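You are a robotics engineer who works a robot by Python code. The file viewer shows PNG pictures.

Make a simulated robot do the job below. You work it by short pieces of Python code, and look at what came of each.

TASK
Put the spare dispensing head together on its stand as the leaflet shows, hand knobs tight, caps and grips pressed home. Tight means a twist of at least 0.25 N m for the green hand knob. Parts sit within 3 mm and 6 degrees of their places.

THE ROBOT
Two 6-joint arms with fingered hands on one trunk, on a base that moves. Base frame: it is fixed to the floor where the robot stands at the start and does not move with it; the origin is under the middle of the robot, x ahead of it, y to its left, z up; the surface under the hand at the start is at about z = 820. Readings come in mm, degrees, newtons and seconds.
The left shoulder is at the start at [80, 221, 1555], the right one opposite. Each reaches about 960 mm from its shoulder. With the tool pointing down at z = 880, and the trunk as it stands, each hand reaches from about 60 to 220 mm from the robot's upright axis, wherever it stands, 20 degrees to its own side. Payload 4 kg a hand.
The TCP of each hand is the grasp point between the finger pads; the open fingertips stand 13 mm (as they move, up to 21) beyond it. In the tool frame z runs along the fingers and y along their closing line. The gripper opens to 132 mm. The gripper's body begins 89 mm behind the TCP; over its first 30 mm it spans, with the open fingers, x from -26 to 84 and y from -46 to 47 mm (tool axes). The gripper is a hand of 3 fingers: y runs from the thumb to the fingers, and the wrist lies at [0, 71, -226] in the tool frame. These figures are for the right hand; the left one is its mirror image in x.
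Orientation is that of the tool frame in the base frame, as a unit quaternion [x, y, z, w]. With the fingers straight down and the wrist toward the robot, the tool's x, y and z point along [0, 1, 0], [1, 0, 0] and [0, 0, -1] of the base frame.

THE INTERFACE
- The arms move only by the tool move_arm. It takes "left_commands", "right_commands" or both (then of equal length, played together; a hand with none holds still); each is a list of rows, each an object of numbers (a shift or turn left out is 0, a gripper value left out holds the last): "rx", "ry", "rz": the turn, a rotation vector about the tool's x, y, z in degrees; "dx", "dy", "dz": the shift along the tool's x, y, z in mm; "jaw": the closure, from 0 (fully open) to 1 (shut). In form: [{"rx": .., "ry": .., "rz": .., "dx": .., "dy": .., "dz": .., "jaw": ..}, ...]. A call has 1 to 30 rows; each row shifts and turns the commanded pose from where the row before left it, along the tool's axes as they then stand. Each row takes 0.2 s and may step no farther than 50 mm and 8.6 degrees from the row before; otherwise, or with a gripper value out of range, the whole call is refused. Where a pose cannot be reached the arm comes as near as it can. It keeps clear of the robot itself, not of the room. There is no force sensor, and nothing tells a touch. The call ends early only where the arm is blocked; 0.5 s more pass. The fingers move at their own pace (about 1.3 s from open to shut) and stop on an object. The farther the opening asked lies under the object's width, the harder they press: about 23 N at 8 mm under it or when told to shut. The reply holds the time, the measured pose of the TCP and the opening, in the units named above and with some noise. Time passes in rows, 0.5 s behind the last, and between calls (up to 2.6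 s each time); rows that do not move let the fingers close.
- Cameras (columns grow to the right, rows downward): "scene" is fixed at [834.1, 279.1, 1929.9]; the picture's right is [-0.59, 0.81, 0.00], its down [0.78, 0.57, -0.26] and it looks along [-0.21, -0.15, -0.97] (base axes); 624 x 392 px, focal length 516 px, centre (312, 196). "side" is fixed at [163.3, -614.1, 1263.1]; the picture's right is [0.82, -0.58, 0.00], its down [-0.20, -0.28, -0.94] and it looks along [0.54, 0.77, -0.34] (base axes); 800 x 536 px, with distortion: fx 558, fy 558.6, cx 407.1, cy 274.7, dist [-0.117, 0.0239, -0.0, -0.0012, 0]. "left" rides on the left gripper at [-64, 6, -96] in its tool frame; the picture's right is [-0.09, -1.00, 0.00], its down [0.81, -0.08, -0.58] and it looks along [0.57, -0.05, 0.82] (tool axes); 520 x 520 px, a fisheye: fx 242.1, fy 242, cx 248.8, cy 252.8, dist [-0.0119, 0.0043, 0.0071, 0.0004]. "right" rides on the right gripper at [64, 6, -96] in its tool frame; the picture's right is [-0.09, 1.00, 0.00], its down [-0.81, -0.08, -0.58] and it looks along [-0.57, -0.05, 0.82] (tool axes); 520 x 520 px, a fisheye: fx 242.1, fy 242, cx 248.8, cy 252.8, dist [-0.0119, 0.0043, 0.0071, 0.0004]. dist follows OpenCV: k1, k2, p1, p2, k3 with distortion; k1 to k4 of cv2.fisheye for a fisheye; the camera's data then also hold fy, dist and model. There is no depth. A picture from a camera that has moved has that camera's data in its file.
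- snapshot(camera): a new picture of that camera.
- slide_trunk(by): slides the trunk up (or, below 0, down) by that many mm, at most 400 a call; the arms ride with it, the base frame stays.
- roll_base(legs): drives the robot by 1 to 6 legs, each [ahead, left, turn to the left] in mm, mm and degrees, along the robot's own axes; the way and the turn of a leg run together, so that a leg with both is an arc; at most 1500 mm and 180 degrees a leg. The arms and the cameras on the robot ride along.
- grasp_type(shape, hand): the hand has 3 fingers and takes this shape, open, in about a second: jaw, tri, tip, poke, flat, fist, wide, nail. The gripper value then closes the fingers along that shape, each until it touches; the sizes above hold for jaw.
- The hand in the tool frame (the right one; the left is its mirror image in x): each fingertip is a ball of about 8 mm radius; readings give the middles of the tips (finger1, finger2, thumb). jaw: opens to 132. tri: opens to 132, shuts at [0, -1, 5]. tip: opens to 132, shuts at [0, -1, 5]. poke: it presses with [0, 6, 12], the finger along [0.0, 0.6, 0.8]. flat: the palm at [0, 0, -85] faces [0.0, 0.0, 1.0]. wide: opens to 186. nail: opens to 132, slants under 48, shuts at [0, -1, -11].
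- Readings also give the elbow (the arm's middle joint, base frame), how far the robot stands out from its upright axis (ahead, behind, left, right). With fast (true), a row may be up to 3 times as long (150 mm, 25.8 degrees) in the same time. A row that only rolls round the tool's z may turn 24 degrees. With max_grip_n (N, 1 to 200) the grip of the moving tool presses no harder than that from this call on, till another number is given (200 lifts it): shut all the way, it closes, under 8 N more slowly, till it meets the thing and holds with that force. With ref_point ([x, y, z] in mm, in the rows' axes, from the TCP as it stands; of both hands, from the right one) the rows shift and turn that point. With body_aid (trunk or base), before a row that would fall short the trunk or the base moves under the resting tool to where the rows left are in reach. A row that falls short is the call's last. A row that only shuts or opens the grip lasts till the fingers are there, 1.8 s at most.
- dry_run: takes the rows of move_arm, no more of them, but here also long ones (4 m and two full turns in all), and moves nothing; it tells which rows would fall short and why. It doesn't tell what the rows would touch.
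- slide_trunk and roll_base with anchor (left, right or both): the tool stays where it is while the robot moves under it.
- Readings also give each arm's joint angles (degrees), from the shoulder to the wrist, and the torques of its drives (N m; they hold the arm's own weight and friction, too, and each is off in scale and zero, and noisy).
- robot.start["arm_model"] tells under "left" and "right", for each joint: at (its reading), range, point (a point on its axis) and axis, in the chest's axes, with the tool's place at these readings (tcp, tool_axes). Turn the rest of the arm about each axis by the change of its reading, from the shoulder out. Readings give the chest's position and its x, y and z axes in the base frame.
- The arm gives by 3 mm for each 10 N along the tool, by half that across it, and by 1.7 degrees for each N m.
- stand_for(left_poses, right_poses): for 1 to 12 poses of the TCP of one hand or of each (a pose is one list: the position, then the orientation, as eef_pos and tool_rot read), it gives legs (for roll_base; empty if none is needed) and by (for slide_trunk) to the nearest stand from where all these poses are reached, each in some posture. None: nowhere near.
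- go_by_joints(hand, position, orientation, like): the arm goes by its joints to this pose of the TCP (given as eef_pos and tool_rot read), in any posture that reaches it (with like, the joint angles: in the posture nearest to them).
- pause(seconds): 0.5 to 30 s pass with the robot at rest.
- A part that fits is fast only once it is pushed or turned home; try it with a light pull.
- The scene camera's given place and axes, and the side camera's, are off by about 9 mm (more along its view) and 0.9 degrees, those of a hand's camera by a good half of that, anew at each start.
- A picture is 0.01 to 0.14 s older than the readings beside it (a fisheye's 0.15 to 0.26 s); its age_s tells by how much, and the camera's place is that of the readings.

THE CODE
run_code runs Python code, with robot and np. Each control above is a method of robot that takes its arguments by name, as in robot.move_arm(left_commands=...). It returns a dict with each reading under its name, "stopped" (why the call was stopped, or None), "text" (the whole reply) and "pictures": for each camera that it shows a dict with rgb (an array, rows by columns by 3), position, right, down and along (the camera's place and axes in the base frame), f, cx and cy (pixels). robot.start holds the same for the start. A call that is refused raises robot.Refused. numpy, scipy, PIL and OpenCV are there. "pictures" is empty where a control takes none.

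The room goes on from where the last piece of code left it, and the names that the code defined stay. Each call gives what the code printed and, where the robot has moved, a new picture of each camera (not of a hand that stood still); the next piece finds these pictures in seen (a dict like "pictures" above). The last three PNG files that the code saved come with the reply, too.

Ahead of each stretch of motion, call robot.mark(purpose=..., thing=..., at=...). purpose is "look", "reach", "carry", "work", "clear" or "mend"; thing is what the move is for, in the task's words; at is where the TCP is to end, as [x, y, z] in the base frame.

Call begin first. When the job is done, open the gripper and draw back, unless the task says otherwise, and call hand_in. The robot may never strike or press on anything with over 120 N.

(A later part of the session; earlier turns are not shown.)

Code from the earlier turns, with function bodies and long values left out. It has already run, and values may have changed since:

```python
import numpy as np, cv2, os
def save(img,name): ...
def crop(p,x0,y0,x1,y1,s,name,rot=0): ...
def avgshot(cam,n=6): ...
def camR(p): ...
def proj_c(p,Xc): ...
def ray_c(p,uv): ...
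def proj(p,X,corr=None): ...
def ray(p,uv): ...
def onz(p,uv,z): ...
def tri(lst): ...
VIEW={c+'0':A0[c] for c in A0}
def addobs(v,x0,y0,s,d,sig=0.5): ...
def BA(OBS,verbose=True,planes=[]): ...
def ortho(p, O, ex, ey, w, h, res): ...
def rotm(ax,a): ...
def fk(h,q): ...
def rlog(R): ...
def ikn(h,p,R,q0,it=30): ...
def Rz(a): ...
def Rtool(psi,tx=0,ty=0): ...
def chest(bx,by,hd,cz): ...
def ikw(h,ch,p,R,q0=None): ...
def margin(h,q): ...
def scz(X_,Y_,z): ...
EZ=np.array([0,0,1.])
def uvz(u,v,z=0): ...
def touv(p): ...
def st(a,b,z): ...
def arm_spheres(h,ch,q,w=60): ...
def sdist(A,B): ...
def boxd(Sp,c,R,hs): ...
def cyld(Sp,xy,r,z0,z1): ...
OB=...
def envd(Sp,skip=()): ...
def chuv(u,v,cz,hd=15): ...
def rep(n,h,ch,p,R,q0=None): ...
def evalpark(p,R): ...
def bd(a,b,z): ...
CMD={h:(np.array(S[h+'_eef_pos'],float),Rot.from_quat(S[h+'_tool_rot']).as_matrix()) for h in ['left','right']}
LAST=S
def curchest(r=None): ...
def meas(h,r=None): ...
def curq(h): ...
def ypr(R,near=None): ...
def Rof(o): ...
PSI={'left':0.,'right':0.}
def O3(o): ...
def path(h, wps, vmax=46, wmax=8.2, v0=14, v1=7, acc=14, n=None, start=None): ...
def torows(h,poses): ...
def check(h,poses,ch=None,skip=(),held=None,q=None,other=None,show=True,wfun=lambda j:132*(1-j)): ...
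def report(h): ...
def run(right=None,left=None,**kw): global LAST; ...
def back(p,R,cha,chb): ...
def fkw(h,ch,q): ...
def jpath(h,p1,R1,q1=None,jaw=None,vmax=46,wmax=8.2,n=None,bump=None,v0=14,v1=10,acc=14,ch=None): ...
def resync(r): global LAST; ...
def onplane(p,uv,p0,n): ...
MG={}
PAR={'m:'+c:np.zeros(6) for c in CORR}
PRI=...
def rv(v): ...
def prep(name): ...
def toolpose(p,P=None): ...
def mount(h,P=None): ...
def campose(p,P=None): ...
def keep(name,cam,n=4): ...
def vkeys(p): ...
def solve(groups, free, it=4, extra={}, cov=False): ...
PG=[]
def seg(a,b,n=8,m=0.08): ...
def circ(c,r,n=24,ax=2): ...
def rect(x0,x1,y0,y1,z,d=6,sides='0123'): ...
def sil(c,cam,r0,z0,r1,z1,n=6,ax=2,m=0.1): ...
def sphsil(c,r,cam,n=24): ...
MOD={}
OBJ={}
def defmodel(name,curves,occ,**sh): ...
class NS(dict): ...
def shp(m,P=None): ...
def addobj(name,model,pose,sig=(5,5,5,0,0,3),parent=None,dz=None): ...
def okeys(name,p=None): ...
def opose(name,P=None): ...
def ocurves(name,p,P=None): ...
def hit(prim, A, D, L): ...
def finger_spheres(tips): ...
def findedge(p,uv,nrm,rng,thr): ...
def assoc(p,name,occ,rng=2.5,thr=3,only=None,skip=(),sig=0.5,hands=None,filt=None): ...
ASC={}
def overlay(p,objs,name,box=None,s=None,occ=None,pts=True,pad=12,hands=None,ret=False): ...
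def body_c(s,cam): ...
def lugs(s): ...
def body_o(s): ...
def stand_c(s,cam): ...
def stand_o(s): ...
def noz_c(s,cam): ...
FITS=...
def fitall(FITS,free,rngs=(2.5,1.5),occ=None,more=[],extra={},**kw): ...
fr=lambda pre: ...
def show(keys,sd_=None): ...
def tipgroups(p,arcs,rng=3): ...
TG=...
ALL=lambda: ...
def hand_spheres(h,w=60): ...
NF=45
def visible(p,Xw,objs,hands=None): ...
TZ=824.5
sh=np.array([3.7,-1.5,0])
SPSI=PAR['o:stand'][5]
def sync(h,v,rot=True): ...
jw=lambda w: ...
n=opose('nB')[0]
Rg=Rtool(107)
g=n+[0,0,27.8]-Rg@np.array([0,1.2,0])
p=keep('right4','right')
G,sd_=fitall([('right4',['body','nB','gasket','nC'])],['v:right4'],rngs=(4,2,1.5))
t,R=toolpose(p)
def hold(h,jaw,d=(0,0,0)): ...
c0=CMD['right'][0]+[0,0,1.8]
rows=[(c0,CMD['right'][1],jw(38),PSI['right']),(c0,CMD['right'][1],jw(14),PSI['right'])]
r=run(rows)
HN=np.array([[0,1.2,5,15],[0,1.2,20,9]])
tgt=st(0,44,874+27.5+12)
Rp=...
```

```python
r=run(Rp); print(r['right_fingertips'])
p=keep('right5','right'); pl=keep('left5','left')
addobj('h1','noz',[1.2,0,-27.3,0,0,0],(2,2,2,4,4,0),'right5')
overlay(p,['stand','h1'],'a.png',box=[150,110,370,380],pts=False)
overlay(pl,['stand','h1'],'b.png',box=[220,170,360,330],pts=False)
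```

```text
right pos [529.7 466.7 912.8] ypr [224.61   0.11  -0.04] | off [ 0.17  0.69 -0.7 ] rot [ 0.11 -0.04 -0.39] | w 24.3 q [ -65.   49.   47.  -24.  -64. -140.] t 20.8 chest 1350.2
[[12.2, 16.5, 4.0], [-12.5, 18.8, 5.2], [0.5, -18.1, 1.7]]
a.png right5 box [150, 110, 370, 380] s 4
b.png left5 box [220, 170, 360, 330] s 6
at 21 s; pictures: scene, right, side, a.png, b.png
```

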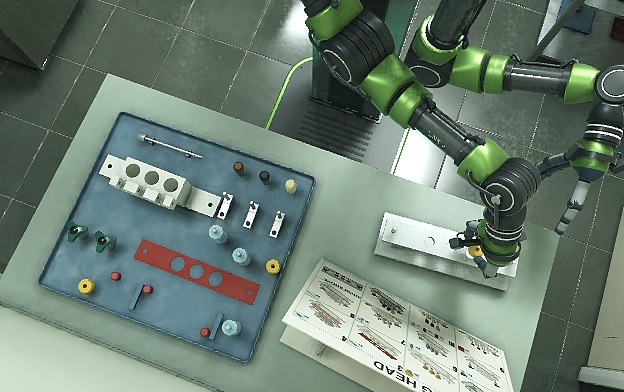

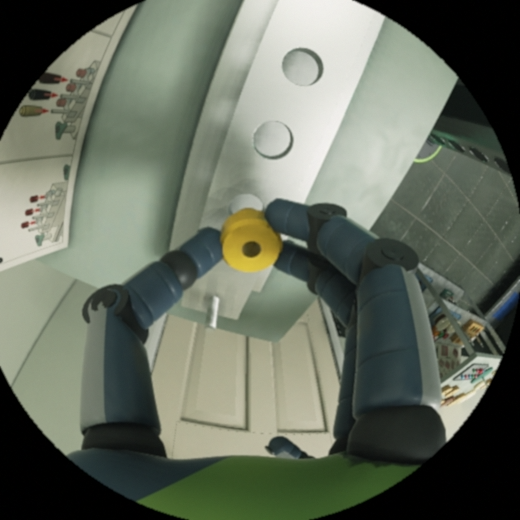

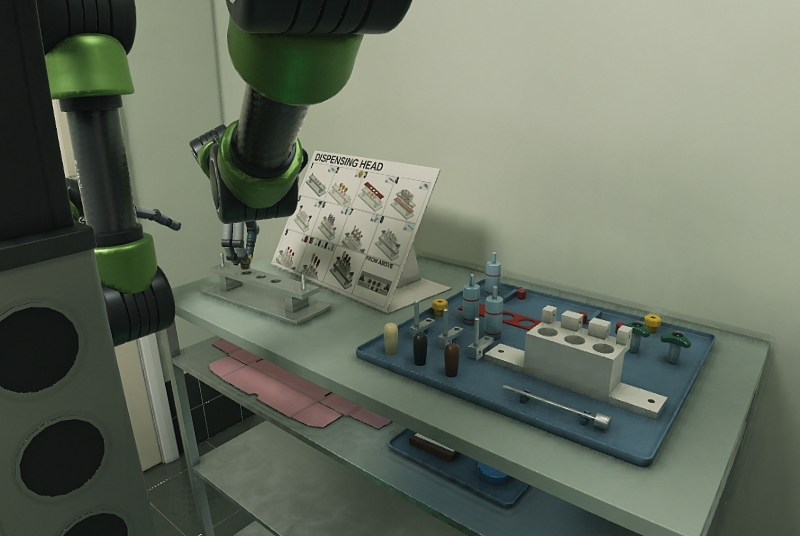

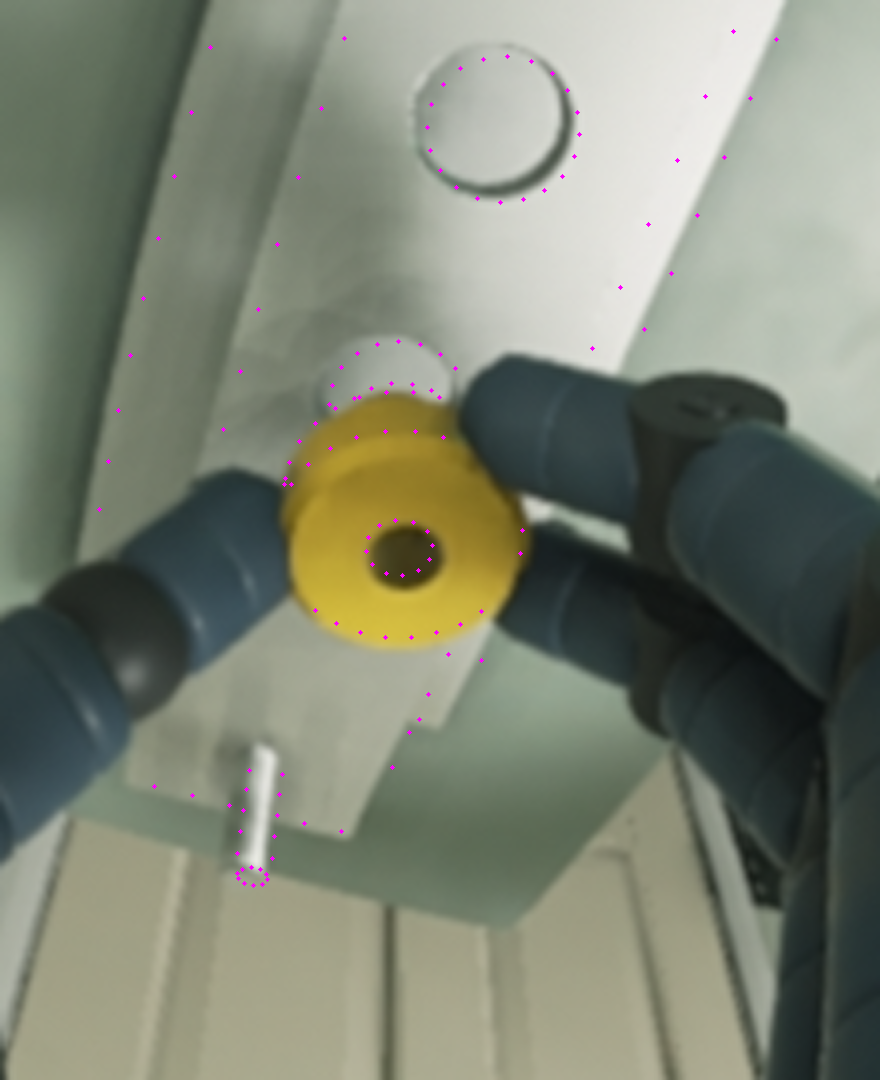

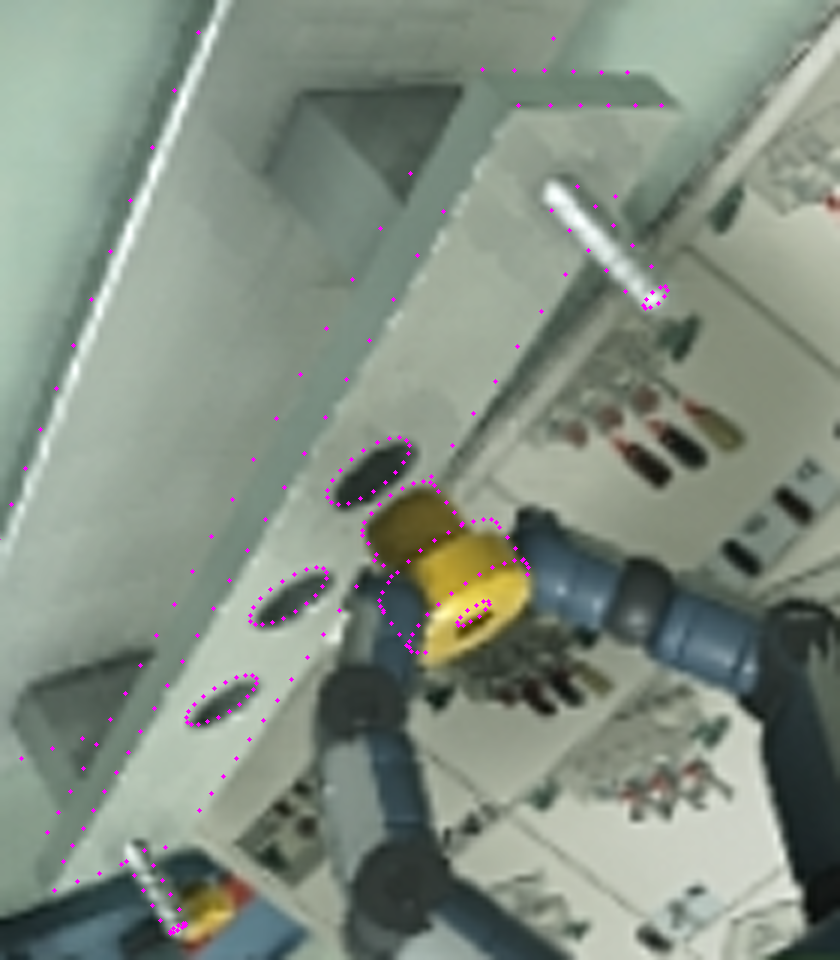

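```python
def fit(spec,free,rngs=(4,2.5,1.5),more=[],extra={},it=3):
    # spec: list of (view, object, kwargs)
    for rg in rngs:
        G=[assoc(VIEW[v],o,**{'occ':[o],'rng':rg,**kw}) for v,o,kw in spec]
        sd_=solve(G+more,free,it,extra=extra,cov=True)
    return G,sd_
def rms(spec): print({(v,o):(len(ASC[v,o][1]),round(float(np.sqrt(np.mean(ASC[v,o][1]**2))),2)) for v,o,_ in spec if len(ASC[v,o][1])})
p=VIEW['right5']; pl=VIEW['left5']
sp=[('right5','stand',dict(occ=['stand','h1'],skip=['under','studtop'])),('left5','stand',dict(occ=['stand','h1'],hands=[pl,p]))]
G,sd_=fit(sp,['v:right5','v:left5'],(5,3,2,1.5)); show(['v:right5','v:left5'],sd_)
sp2=[('right5','h1',{}),('left5','h1',dict(hands=[pl,p]))]
G,sd_=fit(sp2,['o:h1'],(4,2.5,1.5)); show(['o:h1'],sd_)
BASE=[(v,o,dict(occ=os_)) for v,os_ in FITS+[('right4',['body','gasket'])] for o in os_]
G,sd_=fit(BASE+sp+sp2,ALL(),(1.5,1.5),more=PG+TG)
show(fr(['m:','v:','s:','o:','tr']),sd_); rms(sp+sp2)
overlay(p,['stand','h1'],'a.png',box=[190,30,350,290])
overlay(pl,['stand','h1'],'b.png',box=[250,220,330,300],hands=[pl,p])
```

```text
v:right5 [-2.2  -0.16 -2.07 -0.06  0.08  0.11] [0.09 0.11 0.17 0.07 0.07 0.05]
v:left5 [ 0.64 -0.83 -1.76  0.01  0.06  0.02] [0.35 0.24 0.32 0.06 0.09 0.07]
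o:h1 [  0.42  -0.15 -24.89  -1.52   2.88   0.  ] [0.23 0.17 0.11 0.36 0.55]
m:scene [ 0.55 10.31 -4.61 -0.51  0.08  0.09] [1.59 1.86 0.99 0.1  0.08 0.05]
m:side [ 2.85  0.06  5.58 -0.06  0.24  0.47] [1.19 1.   0.99 0.05 0.07 0.04]
m:left [ 1.15  0.47 -3.61  0.13 -0.02 -0.09] [0.79 0.77 0.76 0.09 0.11 0.09]
m:right [ 1.35  0.53  4.24  0.34 -0.22  0.67] [0.27 0.21 0.44 0.07 0.06 0.06]
v:left0 [ 0.96 -0.04  0.24 -0.02 -0.03  0.04] [0.64 0.7  0.66 0.09 0.09 0.08]
v:right0 [ 0.53 -0.36 -0.22  0.01  0.04 -0.04] [0.51 0.51 0.43 0.09 0.08 0.07]
v:left1 [0. 0. 0. 0. 0. 0.] [0.8 0.8 0.8 0.1 0.1 0.1]
v:right1 [0. 0. 0. 0. 0. 0.] [0.8 0.8 0.8 0.1 0.1 0.1]
v:left2 [-0.49 -0.15 -0.47  0.01  0.04 -0.03] [0.6  0.55 0.59 0.08 0.09 0.07]
v:right2 [-1.96  0.23 -0.39  0.07 -0.07 -0.02] [0.46 0.45 0.45 0.06 0.07 0.05]
v:left3 [ 0.42  1.1   2.34  0.02 -0.08  0.01] [0.54 0.49 0.51 0.07 0.09 0.08]
v:right3 [ 0.39 -0.37  0.98 -0.1  -0.01 -0.01] [0.39 0.41 0.37 0.05 0.06 0.05]
tray [824.92] [0.59]
s:body {'hw': 24.12, 'hl': 67.97, 'H': 69.24, 'fl': 138.3, 'fh': 11.18, 'sp': 122.03, 'fr': 4.37, 'bp': 44.06, 'br': 15.37, 'a0': 25.89, 'a1': 45.89, 'LH': 91.32, 'g': 8.57, 'll': 68.13, 'pa': 35.97, 'pz': 80.61, 'pr': 3.53}
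s:stand {'hw': 23.94, 'hl': 139.35, 'bw': 47.66, 'bl': 144.06, 'bz': 46.29, 'bp': 43.76, 'r': 10.49, 'sp': 122.2, 'sr': 3.42, 'sh': 29.73, 'th': 9.8}
s:gasket {'hw': 23.24, 'hl': 138.63, 't': 1.53, 'bp': 44.11, 'R': 14.68, 'sp': 122.15, 'r': 4.56}
s:noz {'H': 27.85, 'hr': 4.02, 'ch': 1.84, 'R': 14.42, 'h': 15.76, 'r': 8.81}
o:body [ 792.61 -162.94    0.      0.      0.     14.67] [0.42 0.41 0.06]
o:gasket [892.62  19.56   0.     0.     0.    14.76] [0.42 0.39 0.07]
o:stand [545.14 424.67 874.44   0.     0.    19.76] [0.49 0.45 0.57 0.07]
o:nA [789.22 148.57   0.     0.     0.     0.  ] [0.38 0.36]
o:nB [ 877.68 -156.41    0.      0.      0.      0.  ] [0.46 0.44]
o:nC [1049.58 -142.49    0.      0.      0.      0.  ] [0.59 0.53]
v:right4 [ 0.58  0.05 -0.27 -0.14  0.07 -0.  ] [0.4  0.41 0.38 0.06 0.07 0.05]
v:right5 [-1.2  -0.14 -1.25 -0.06  0.08  0.09] [0.54 0.48 0.45 0.08 0.08 0.07]
v:left5 [ 0.55 -0.42 -1.03  0.01  0.03 -0.01] [0.55 0.5  0.51 0.07 0.09 0.08]
o:h1 [  0.5   -0.3  -25.15  -1.21   3.06   0.  ] [0.34 0.34 0.49 0.42 0.53]
{('right5', 'stand'): (110, 0.43), ('left5', 'stand'): (204, 0.44), ('right5', 'h1'): (45, 0.54), ('left5', 'h1'): (47, 0.34)}
a.png right5 box [190, 30, 350, 290] s 4
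b.png left5 box [250, 220, 330, 300] s 10
at 21 s; pictures: a.png, b.png
```

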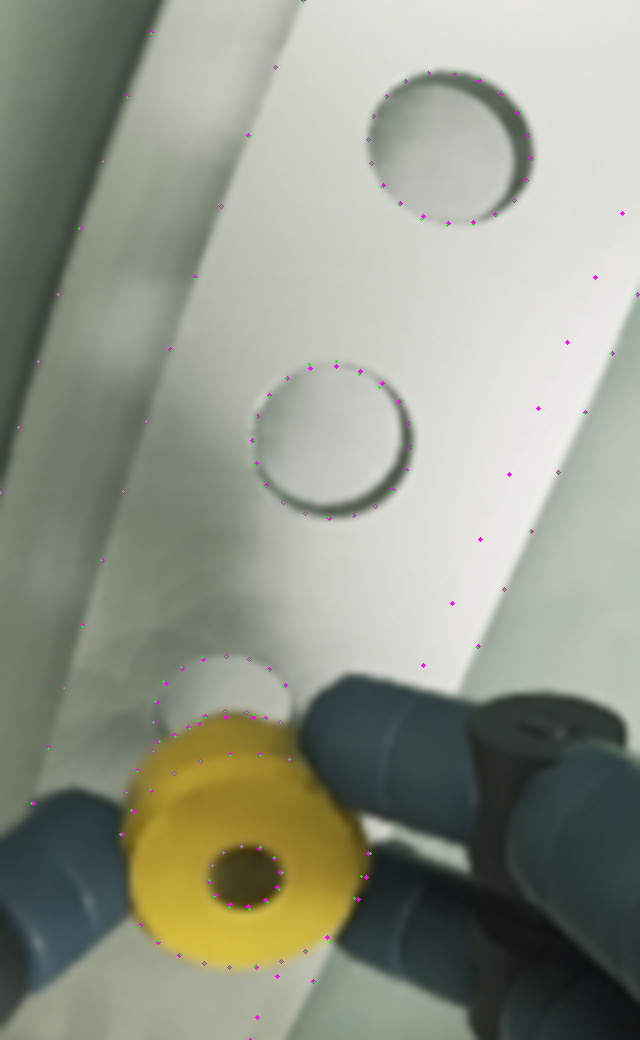

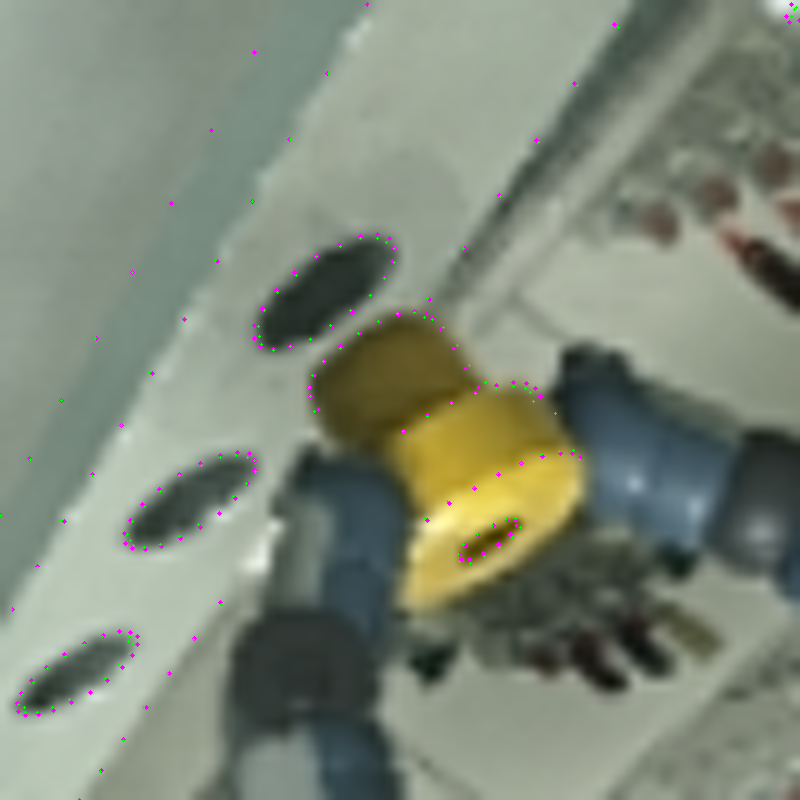

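```python
def upright(hname,pos,yaw=None,ref=(0,0,0)):
    # tool pose that stands the held thing upright with its point ref at pos
    v=VIEW[OBJ[hname]['parent']]; t,R=toolpose(v); to,Ro=opose(hname); z=Ro[:,2]; ax=np.cross(z,EZ); s=np.linalg.norm(ax)
    Q=rotm(ax/s,np.arctan2(s,z[2])) if s>1e-9 else np.eye(3)
    if yaw is not None: x=(Q@Ro)[:,0]; Q=Rz(yaw-np.degrees(np.arctan2(x[1],x[0])))@Q
    return np.asarray(pos,float)+Q@(t-to-Ro@np.array(ref,float)),Q@R
def stp(a,b,z): t,R=opose('stand'); return t+R@np.array([a,b,z])
sync('right','right5')
print('nozzle bottom - hole',opose('h1')[0]-stp(0,43.9,0))
t1,R1=upright('h1',stp(0,43.9,4)); o1=ypr(R1,PSI['right']); t2=t1-[0,0,13.3]; print(t1,o1,t2)
Rp=path('right',[(t1,o1),(t2,o1)],vmax=6,wmax=2,v0=5,v1=4); check('right',Rp)
r=run(Rp); p=keep('right6','right'); pl=keep('left6','left')
overlay(pl,['stand'],'b.png',box=[240,200,330,290],pts=False)
```

```text
sync right [-0.58  0.78 -2.92] [ 0.07  0.01 -0.24]
nozzle bottom - hole [-1.92  0.69 10.98]
[531.44 467.45 903.53] [224.76  -3.06   1.21] [531.44 467.45 890.23]
right 5 rows; ik err 0.0 margin (np.float64(30.0), 'row', 4, 'J', 2) dq 5 qend [ -64.   56.   32.  -24.  -59. -138.] [('stand', (2.1, 4)), ('table', (50.6, 4)), ('studL', (56.3, 4)), ('leaflet', (122.8, 4)), ('studR', (123.9, 4))]
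right pos [532.9 467.5 890.8] ypr [224.72  -3.02   1.38] | off [1.46 0.05 0.57] rot [-0.1  -0.15 -0.04] | w 24.3 q [ -64.   54.   35.  -24.  -60. -139.] t 22.3 chest 1350.2
b.png left6 box [240, 200, 330, 290] s 10
at 22 s; pictures: scene, right, side, b.png
```

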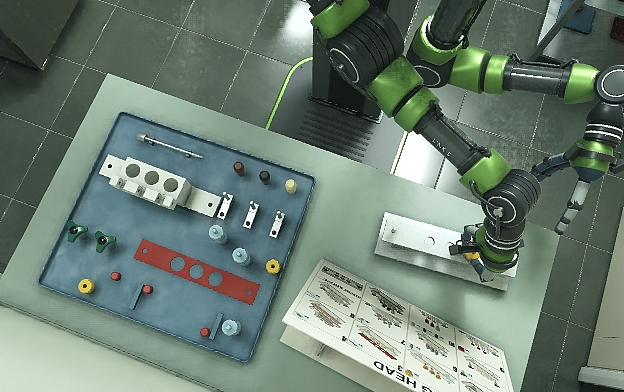

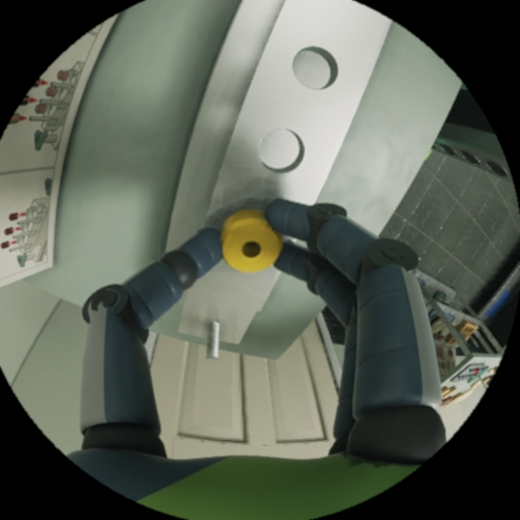

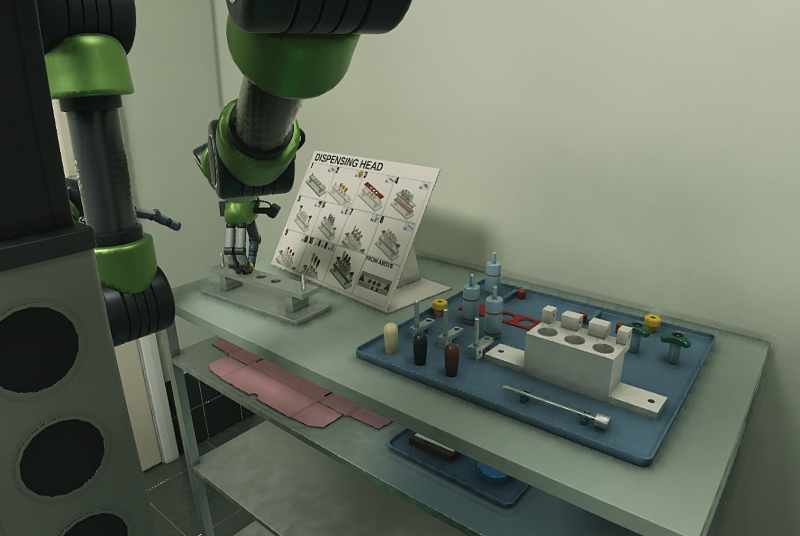

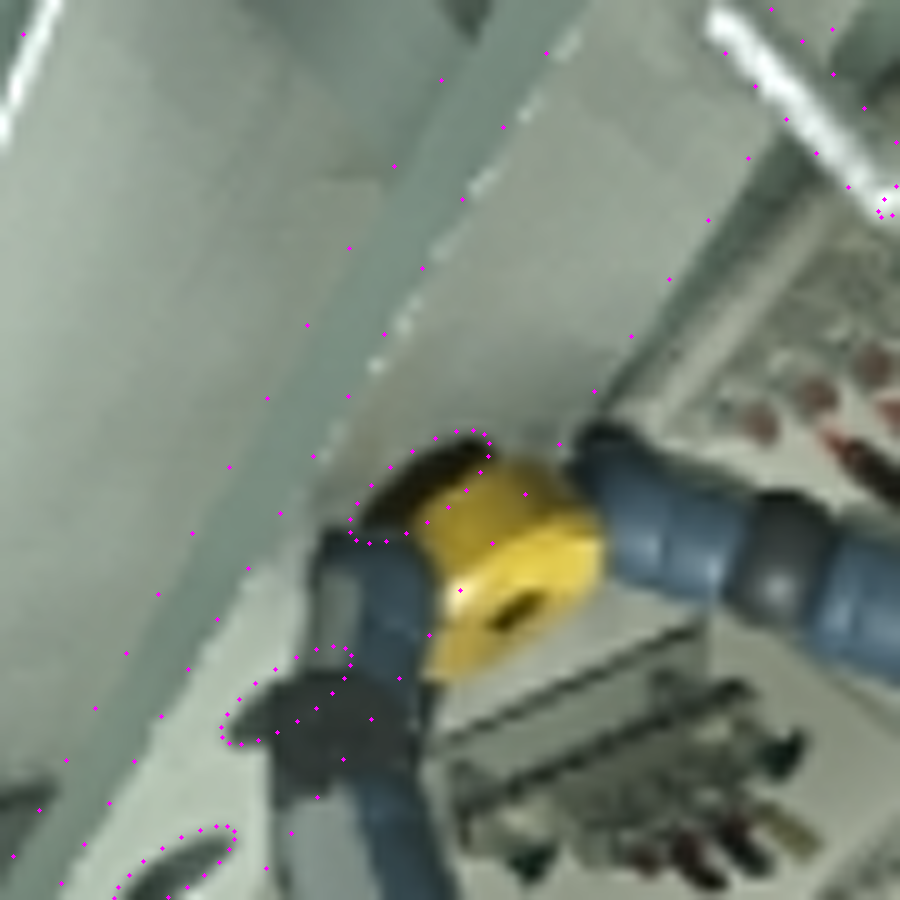

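```python
def locate(v,objs,occ=None,rngs=(6,3,1.5),skip=['under','studtop'],**kw):
    sp=[(v,o,dict(occ=occ or objs,skip=skip,**kw)) for o in objs]
    G,sd_=fit(sp,['v:'+v],rngs,extra={'v:'+v:(np.zeros(6),np.array([1.5,1.5,1.5,.12,.12,.12]))}); t,R=toolpose(VIEW[v]); h=VIEW[v]['cam']
    print(v,'tool',t,ypr(R,PSI[h]),'-cmd',t-VIEW[v]['cmd'][0],np.degrees(rlog(R@VIEW[v]['cmd'][1].T)),'adj',PAR['v:'+v],'sd',sd_['v:'+v][:3]); rms(sp); return sp
def carryon(old,new,v,sig=(1,1,1,2,2,0)): addobj(new,OBJ[old]['model'],PAR['o:'+old].copy(),sig,v)
carryon('h1','h1b','right6'); sp6=locate('right6',['stand'],['stand','h1b'])
fit([('right6','h1b',{})],['o:h1b'],(2,1.5)); print(PAR['o:h1b'],opose('h1b')[0]-stp(0,43.9,0))
LEFT=lambda: arm_spheres('left',curchest(),curq('left'),132)
n=opose('nC')[0]; gC=n+[0,0,27.8]-Rtool(172)@np.array([0,1.0,0]); c0=CMD['right'][0]
robot.mark(purpose='clear',thing='first yellow nozzle',at=(c0+[0,0,40]).tolist())
Rp=hold('right',jw(42))
run(Rp)
robot.mark(purpose='reach',thing='second yellow nozzle',at=gC.tolist())
Rp=path('right',[(c0+[3,-3,35],222),([650,260,965],205),([880,0,975],182),(gC+[-12,8,65],172,jw(46)),(gC+[0,0,35],172,jw(46))]); check('right',Rp,other=LEFT())
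r=run(Rp); p=keep('right7','right')
```

```text
right6 tool [532.6  467.38 890.61] [225.    -3.12   1.36] -cmd [ 1.15 -0.07  0.38] [-0.15 -0.06  0.24] adj [ 0.05 -0.13 -0.1  -0.04  0.05  0.17] sd [0.07 0.09 0.14]
{('right6', 'stand'): (99, 0.45)}
[  0.58  -0.58 -25.11  -1.82   2.93   0.  ] [ 0.93  0.01 -8.89]
right pos [533.6 468.4 890.9] ypr [224.82  -2.81   1.29] | off [2.16 0.95 0.67] rot [ 0.11 -0.23  0.06] | w 41.9 q [ -64.   54.   35.  -24.  -60. -139.] t 23.7 chest 1350.2
right 22 rows; ik err 0.0 margin (np.float64(10.8), 'row', 16, 'J', 5) dq 13 qend [   6.   43.   56.  -12.  -60. -161.] [('wall', (-19.7, 21)), ('nC', (23.1, 21)), ('stand', (23.3, 0)), ('k2', (25.2, 21)), ('c1', (33.1, 21))]
right pos [1052.  -142.2  890.6] ypr [172.3    0.24  -0.1 ] | off [1.43 0.43 2.88] rot [ 0.06 -0.25  0.3 ] | w 45.7 q [   6.   42.   59.  -12.  -61. -161.] t 29.1 chest 1350.4
at 29 s; pictures: scene, right, side
```

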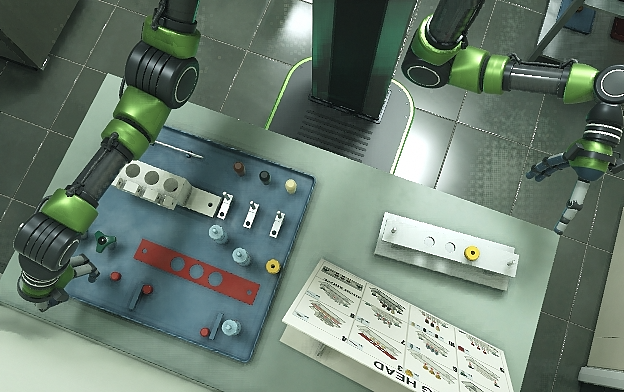

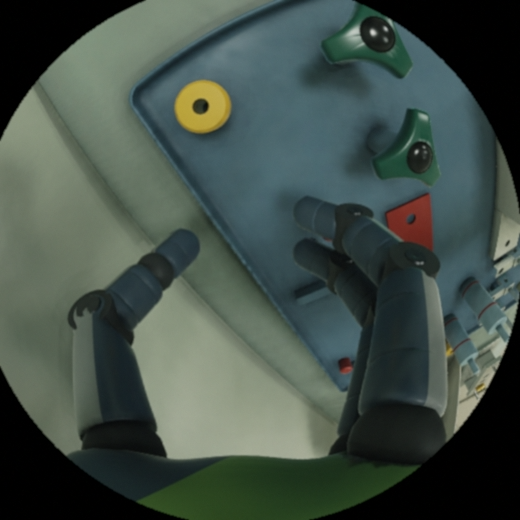

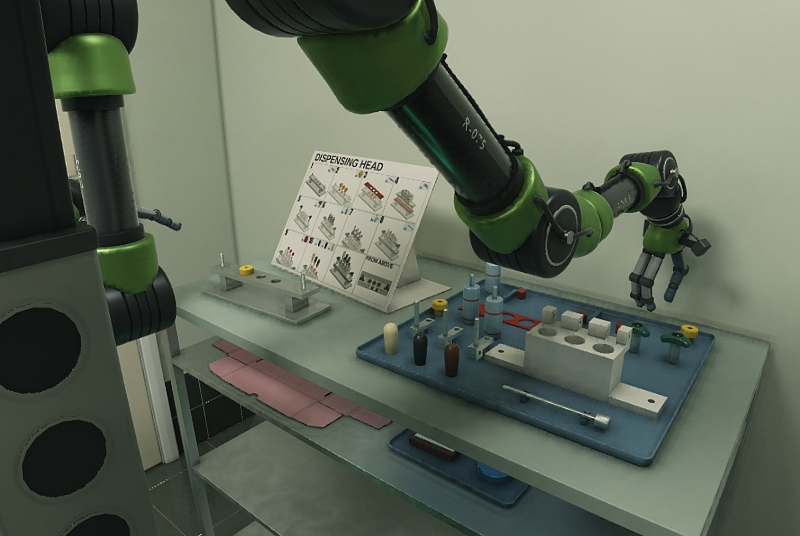

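```python
p=VIEW['right7']; keep('scene7','scene'); keep('side7','side')
for uv in [(37,86),(80,170),(150,260),(240,355),(335,423)]: print('table far edge',touv(onz(p,np.array(uv,float),820)))
for uv in [(30,313),(100,349),(170,390)]: print('scene edge',touv(onz(VIEW['scene2'],np.array(uv,float),820)))
print('nC',onz(p,np.array([200.5,105.5]),852.7),touv(onz(p,np.array([200.5,105.5]),852.7)))
crop(p,20,0,460,430,3,'a.png')
d=np.abs(VIEW['side7']['f32']-VIEW['side2']['f32']).sum(2); 
im=np.vstack([crop(VIEW['side2'],350,240,790,470,3,'b.png'),crop(VIEW['side7'],350,240,790,470,3,'b.png')]); save(im,'b.png')
im=np.hstack([crop(VIEW['scene2'],0,100,330,392,2,'c.png'),crop(VIEW['scene7'],0,100,330,392,2,'c.png')]); save(im,'c.png')
print(LAST['text'])
```

```text
table far edge [1074.47 -586.56  820.  ]
table far edge [1084.63 -500.5   820.  ]
table far edge [1085.83 -399.64  820.  ]
table far edge [1091.13 -229.82  820.  ]
table far edge [1073.34  269.9   820.  ]
scene edge [1071.11 -505.49  820.  ]
scene edge [1084.04 -335.24  820.  ]
scene edge [1105.27 -166.48  820.  ]
nC [1061.3  -209.43  852.7 ] [ 970.93 -476.98  852.7 ]
time: 29.1
left_eef_pos: [367.8, 523.1, 936.4]
left_tool_rot: [0.821, -0.475, 0.275, -0.159]
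left_width: 132.2
left_shape: jaw
left_fingertips: [[-12.1, 74.4, 4.9], [12.6, 73.7, 4.8], [-0.2, -74.5, 3.8]]
left_joint angles: [88.2, -9.9, 0.0, 124.3, 73.0, -91.2, 133.2]
left_joint torques: [-0.95, 5.61, 0.62, 7.27, 0.43, 0.55, -0.09]
left_elbow: [256.3, 169.1, 972.3]
right_eef_pos: [1052.0, -142.2, 890.6]
right_tool_rot: [-0.658, 0.753, -0.001, 0.002]
right_width: 45.7
right_shape: jaw
right_fingertips: [[12.1, 31.5, 4.9], [-11.8, 30.2, 5.0], [-0.3, -31.9, 4.2]]
right_joint angles: [6.3, 41.5, 0.0, 58.6, -12.2, -61.3, -161.2]
right_joint torques: [1.13, 20.74, -0.73, 9.87, -0.28, 0.59, 0.2]
right_elbow: [640.9, -186.5, 1094.9]
right joints allow a turn about the tool's z of: [60.0, -10.0]
trunk travel left (down, up): [-602.0, 238.0]
robot x, y, heading: [232.7, -39.7, 15.3]
stands out: [834.0, 290.0, 610.0, 399.0]
chest position: [235.1, -36.4, 1350.4]
chest axes: [[0.9646, 0.2637, -0.0023], [-0.2637, 0.9646, -0.0002], [0.0021, 0.0008, 1.0]]
at 29 s; pictures: a.png, b.png, c.png
```

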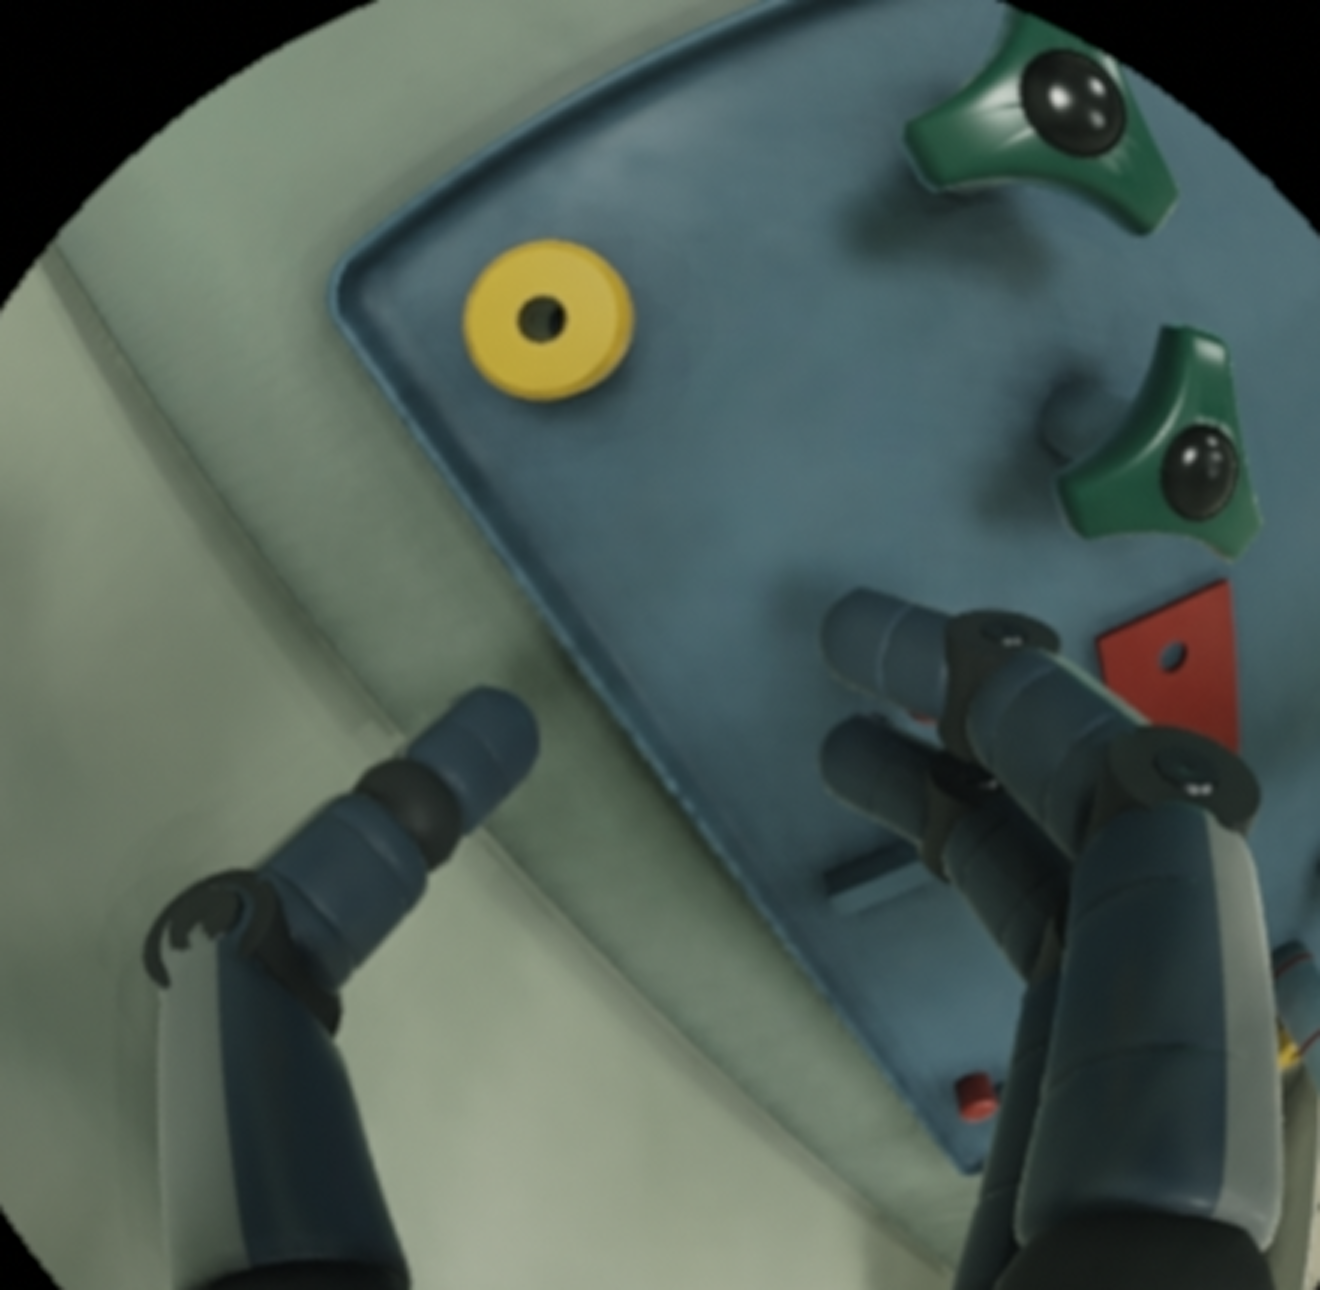

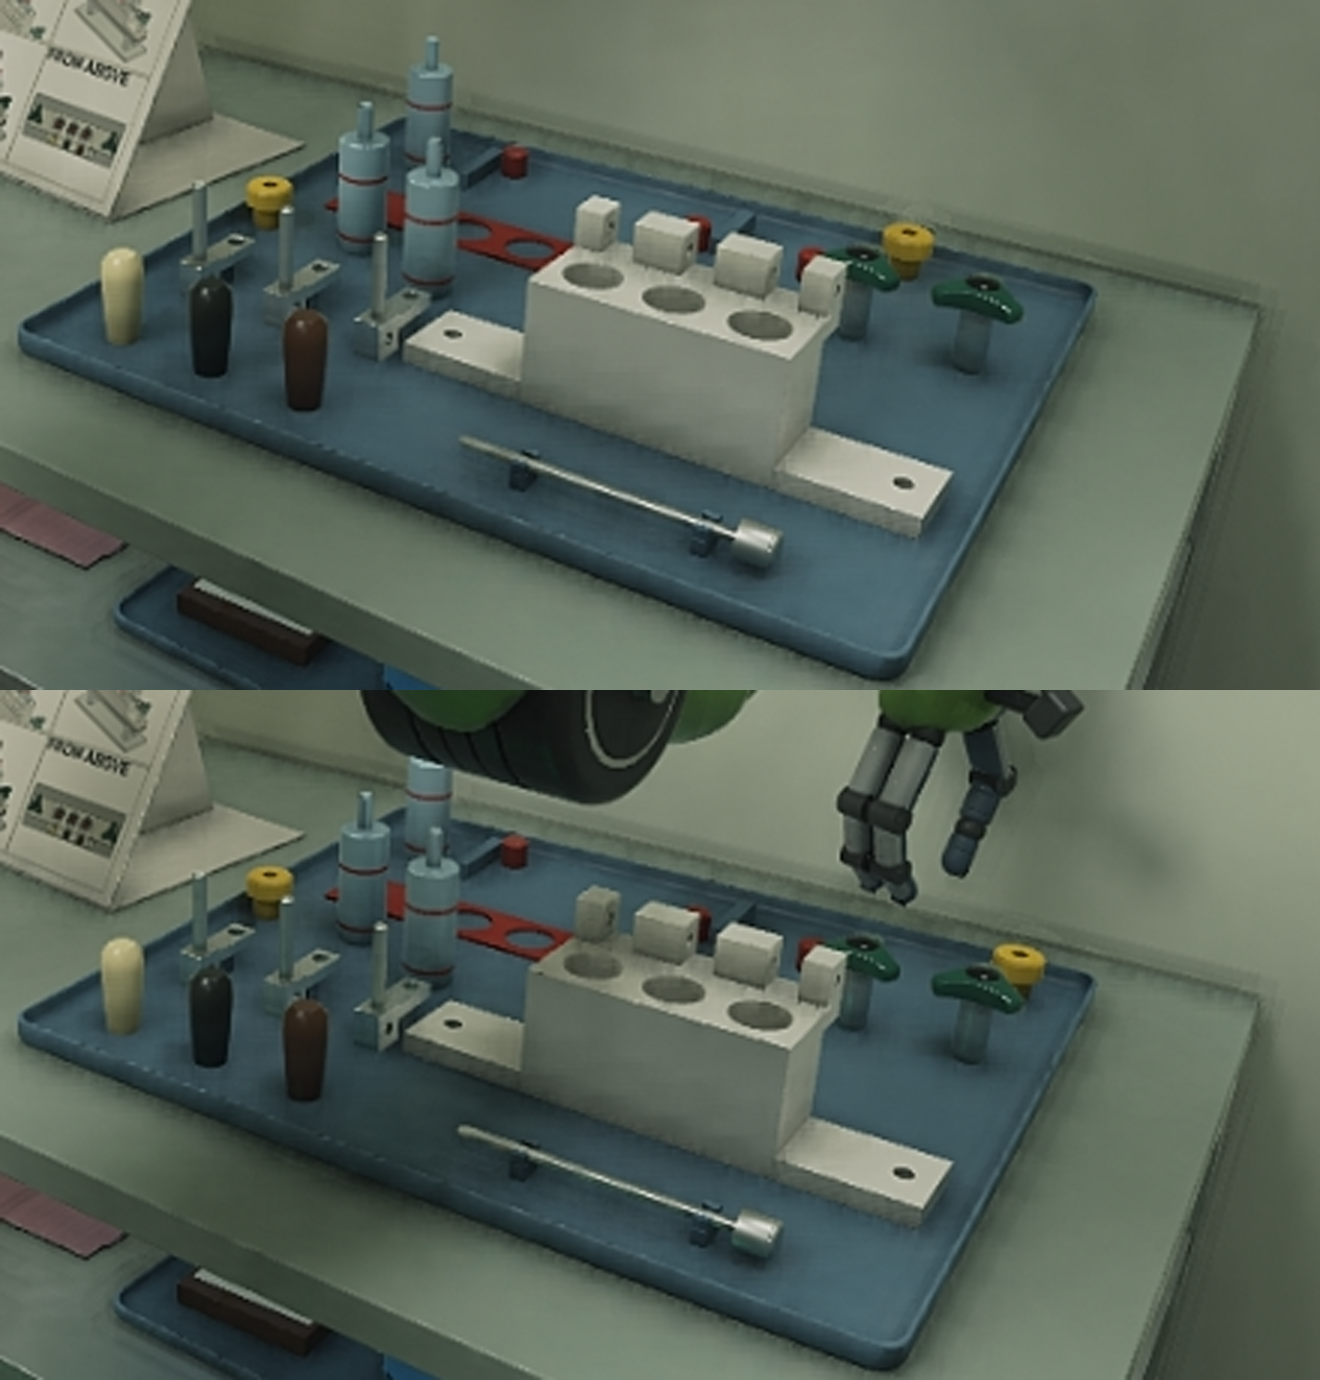

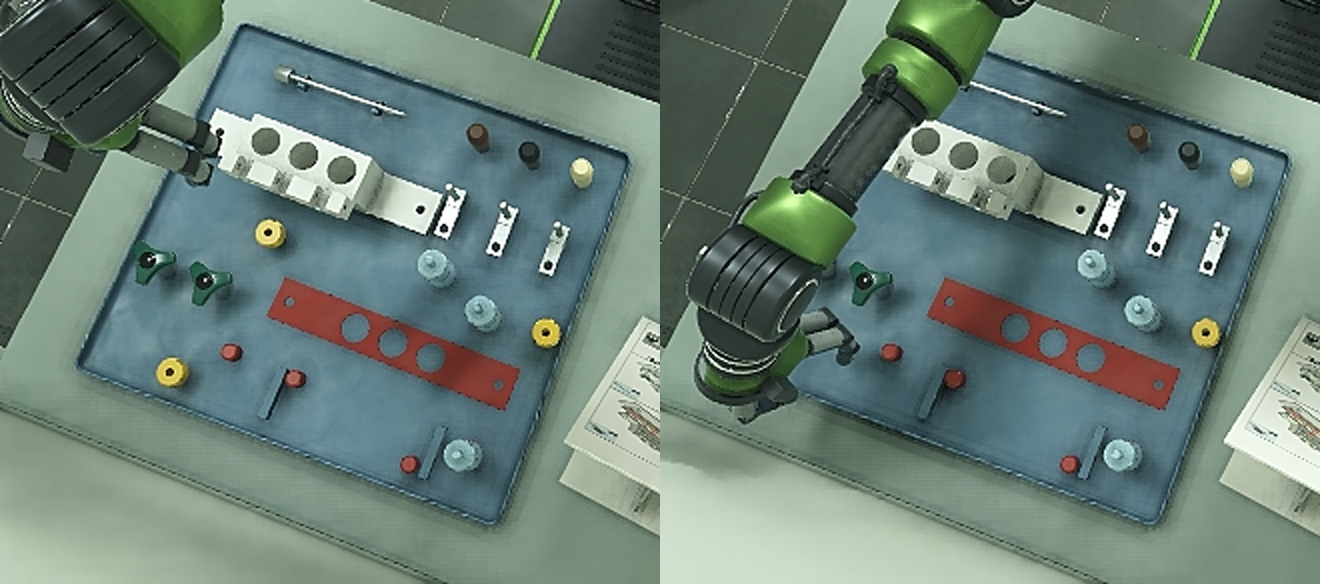

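```python
OB['wall']=('b',uvz(1075+100,0,1000),Rz(15),np.array([100,1500,1000])); OB['table']=('b',uvz(508+285,-45,411),Rz(15),np.array([285,545,411+2]))
def check(h,poses,ch=None,skip=(),held=None,q=None,other=None,show=True,wfun=lambda j:132*(1-j),wmin=0,lim=0):
    ch=ch or curchest(); q=curq(h) if q is None else q; mm=(999,); ee=0; best={}; dq=0
    for i,(p,R,j,_) in enumerate(poses):
        q2,e=ikw(h,ch,p,R,q); dq=max(dq,np.abs(q2-q).max()) if i else 0; q=q2; ee=max(ee,e); m=margin(h,q)
        if m.min()<mm[0]: mm=(round(float(m.min()),1),'row',i,'J',int(m.argmin()))
        Sp=arm_spheres(h,ch,q,max(wmin,wfun(j)))
        if held is not None: Sp=np.vstack([Sp,np.c_[held[:,:3]@R.T+p,held[:,3]]])
        d=envd(Sp,skip)
        if other is not None: d['other']=sdist(Sp,other)
        for k,v in d.items():
            if v<best.get(k,(1e9,))[0]: best[k]=(round(float(v),1),i)
    bs=sorted(best.items(),key=lambda kv:kv[1])
    if show: print(h,len(poses),'rows; ik err %.1f'%ee,'margin',mm,'dq %.0f'%dq,'qend',q.round(0),bs[:5])
    assert ee<1 and mm[0]>1.5 and bs[0][1][0]>lim and len(poses)<=30, 'path not clear'
    return q
sp7=locate('right7',['gasket'],rngs=(4,2))
addobj('nC2','noz',[1061.3,-209.4,0,0,0,0],(5,5,0,0,0,0),'tray'); fit([('right7','nC2',{})],['o:nC2']); n=opose('nC2')[0]; print(n)
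OB['nC']=('c',n[:2],15,TZ,853); OB['nozL']=('c',stp(0,44,0)[:2],15,874,887)
sync('right','right7')
g=n+[0,0,27.6]-Rtool(155)@np.array([0,1.0,0]); c0=CMD['right'][0]
robot.mark(purpose='reach',thing='second yellow nozzle',at=g.tolist())
Rp=path('right',[(g+[0,8,32],157),(g,155)],vmax=30,wmax=7,v1=5); check('right',Rp)
r=run(Rp); p=keep('right8','right')
sp8=locate('right8',['nC2','gasket'],rngs=(5,3,1.5)); t,R=toolpose(p); print('nozzle in tool',R.T@(opose('nC2')[0]-t))
overlay(p,['nC2'],'a.png',box=[170,170,340,310])
```

```text
right7 tool [1053.77 -142.    889.5 ] [172.32   0.28  -0.06] -cmd [3.2  0.63 1.78] [ 0.02 -0.29  0.32] adj [ 0.9   0.62 -0.74 -0.   -0.02 -0.  ] sd [0.81 0.65 1.02]
{('right7', 'gasket'): (22, 0.78)}
[1061.95 -208.1   824.92]
sync right [3.2  0.63 1.78] [ 0.02 -0.29  0.32]
right 5 rows; ik err 0.0 margin (14.9, 'row', 0, 'J', 5) dq 6 qend [  11.   45.   45.  -22.  -56. -144.] [('nC', (8.7, 4)), ('k1', (11.3, 4)), ('table', (15.2, 4)), ('k2', (26.8, 4)), ('wall', (35.4, 0))]
right pos [1062.9 -207.1  853.6] ypr [154.68  -0.22   0.13] | off [0.05 1.42 1.08] rot [-0.03  0.25 -0.32] | w 45.7 q [  10.   45.   47.  -22.  -58. -144.] t 30.9 chest 1350.4
right8 tool [1063.52 -207.78  851.62] [155.2   -0.47   0.09] -cmd [ 0.66  0.74 -0.9 ] [0.12 0.46 0.2 ] adj [ 0.04 -0.57 -1.02  0.09  0.18  0.46] sd [0.09 0.13 0.25]
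{('right8', 'nC2'): (64, 0.46), ('right8', 'gasket'): (105, 0.61)}
nozzle in tool [ 0.91  1.07 26.71]
a.png right8 box [170, 170, 340, 310] s 6
at 31 s; pictures: scene, right, side, a.png
```

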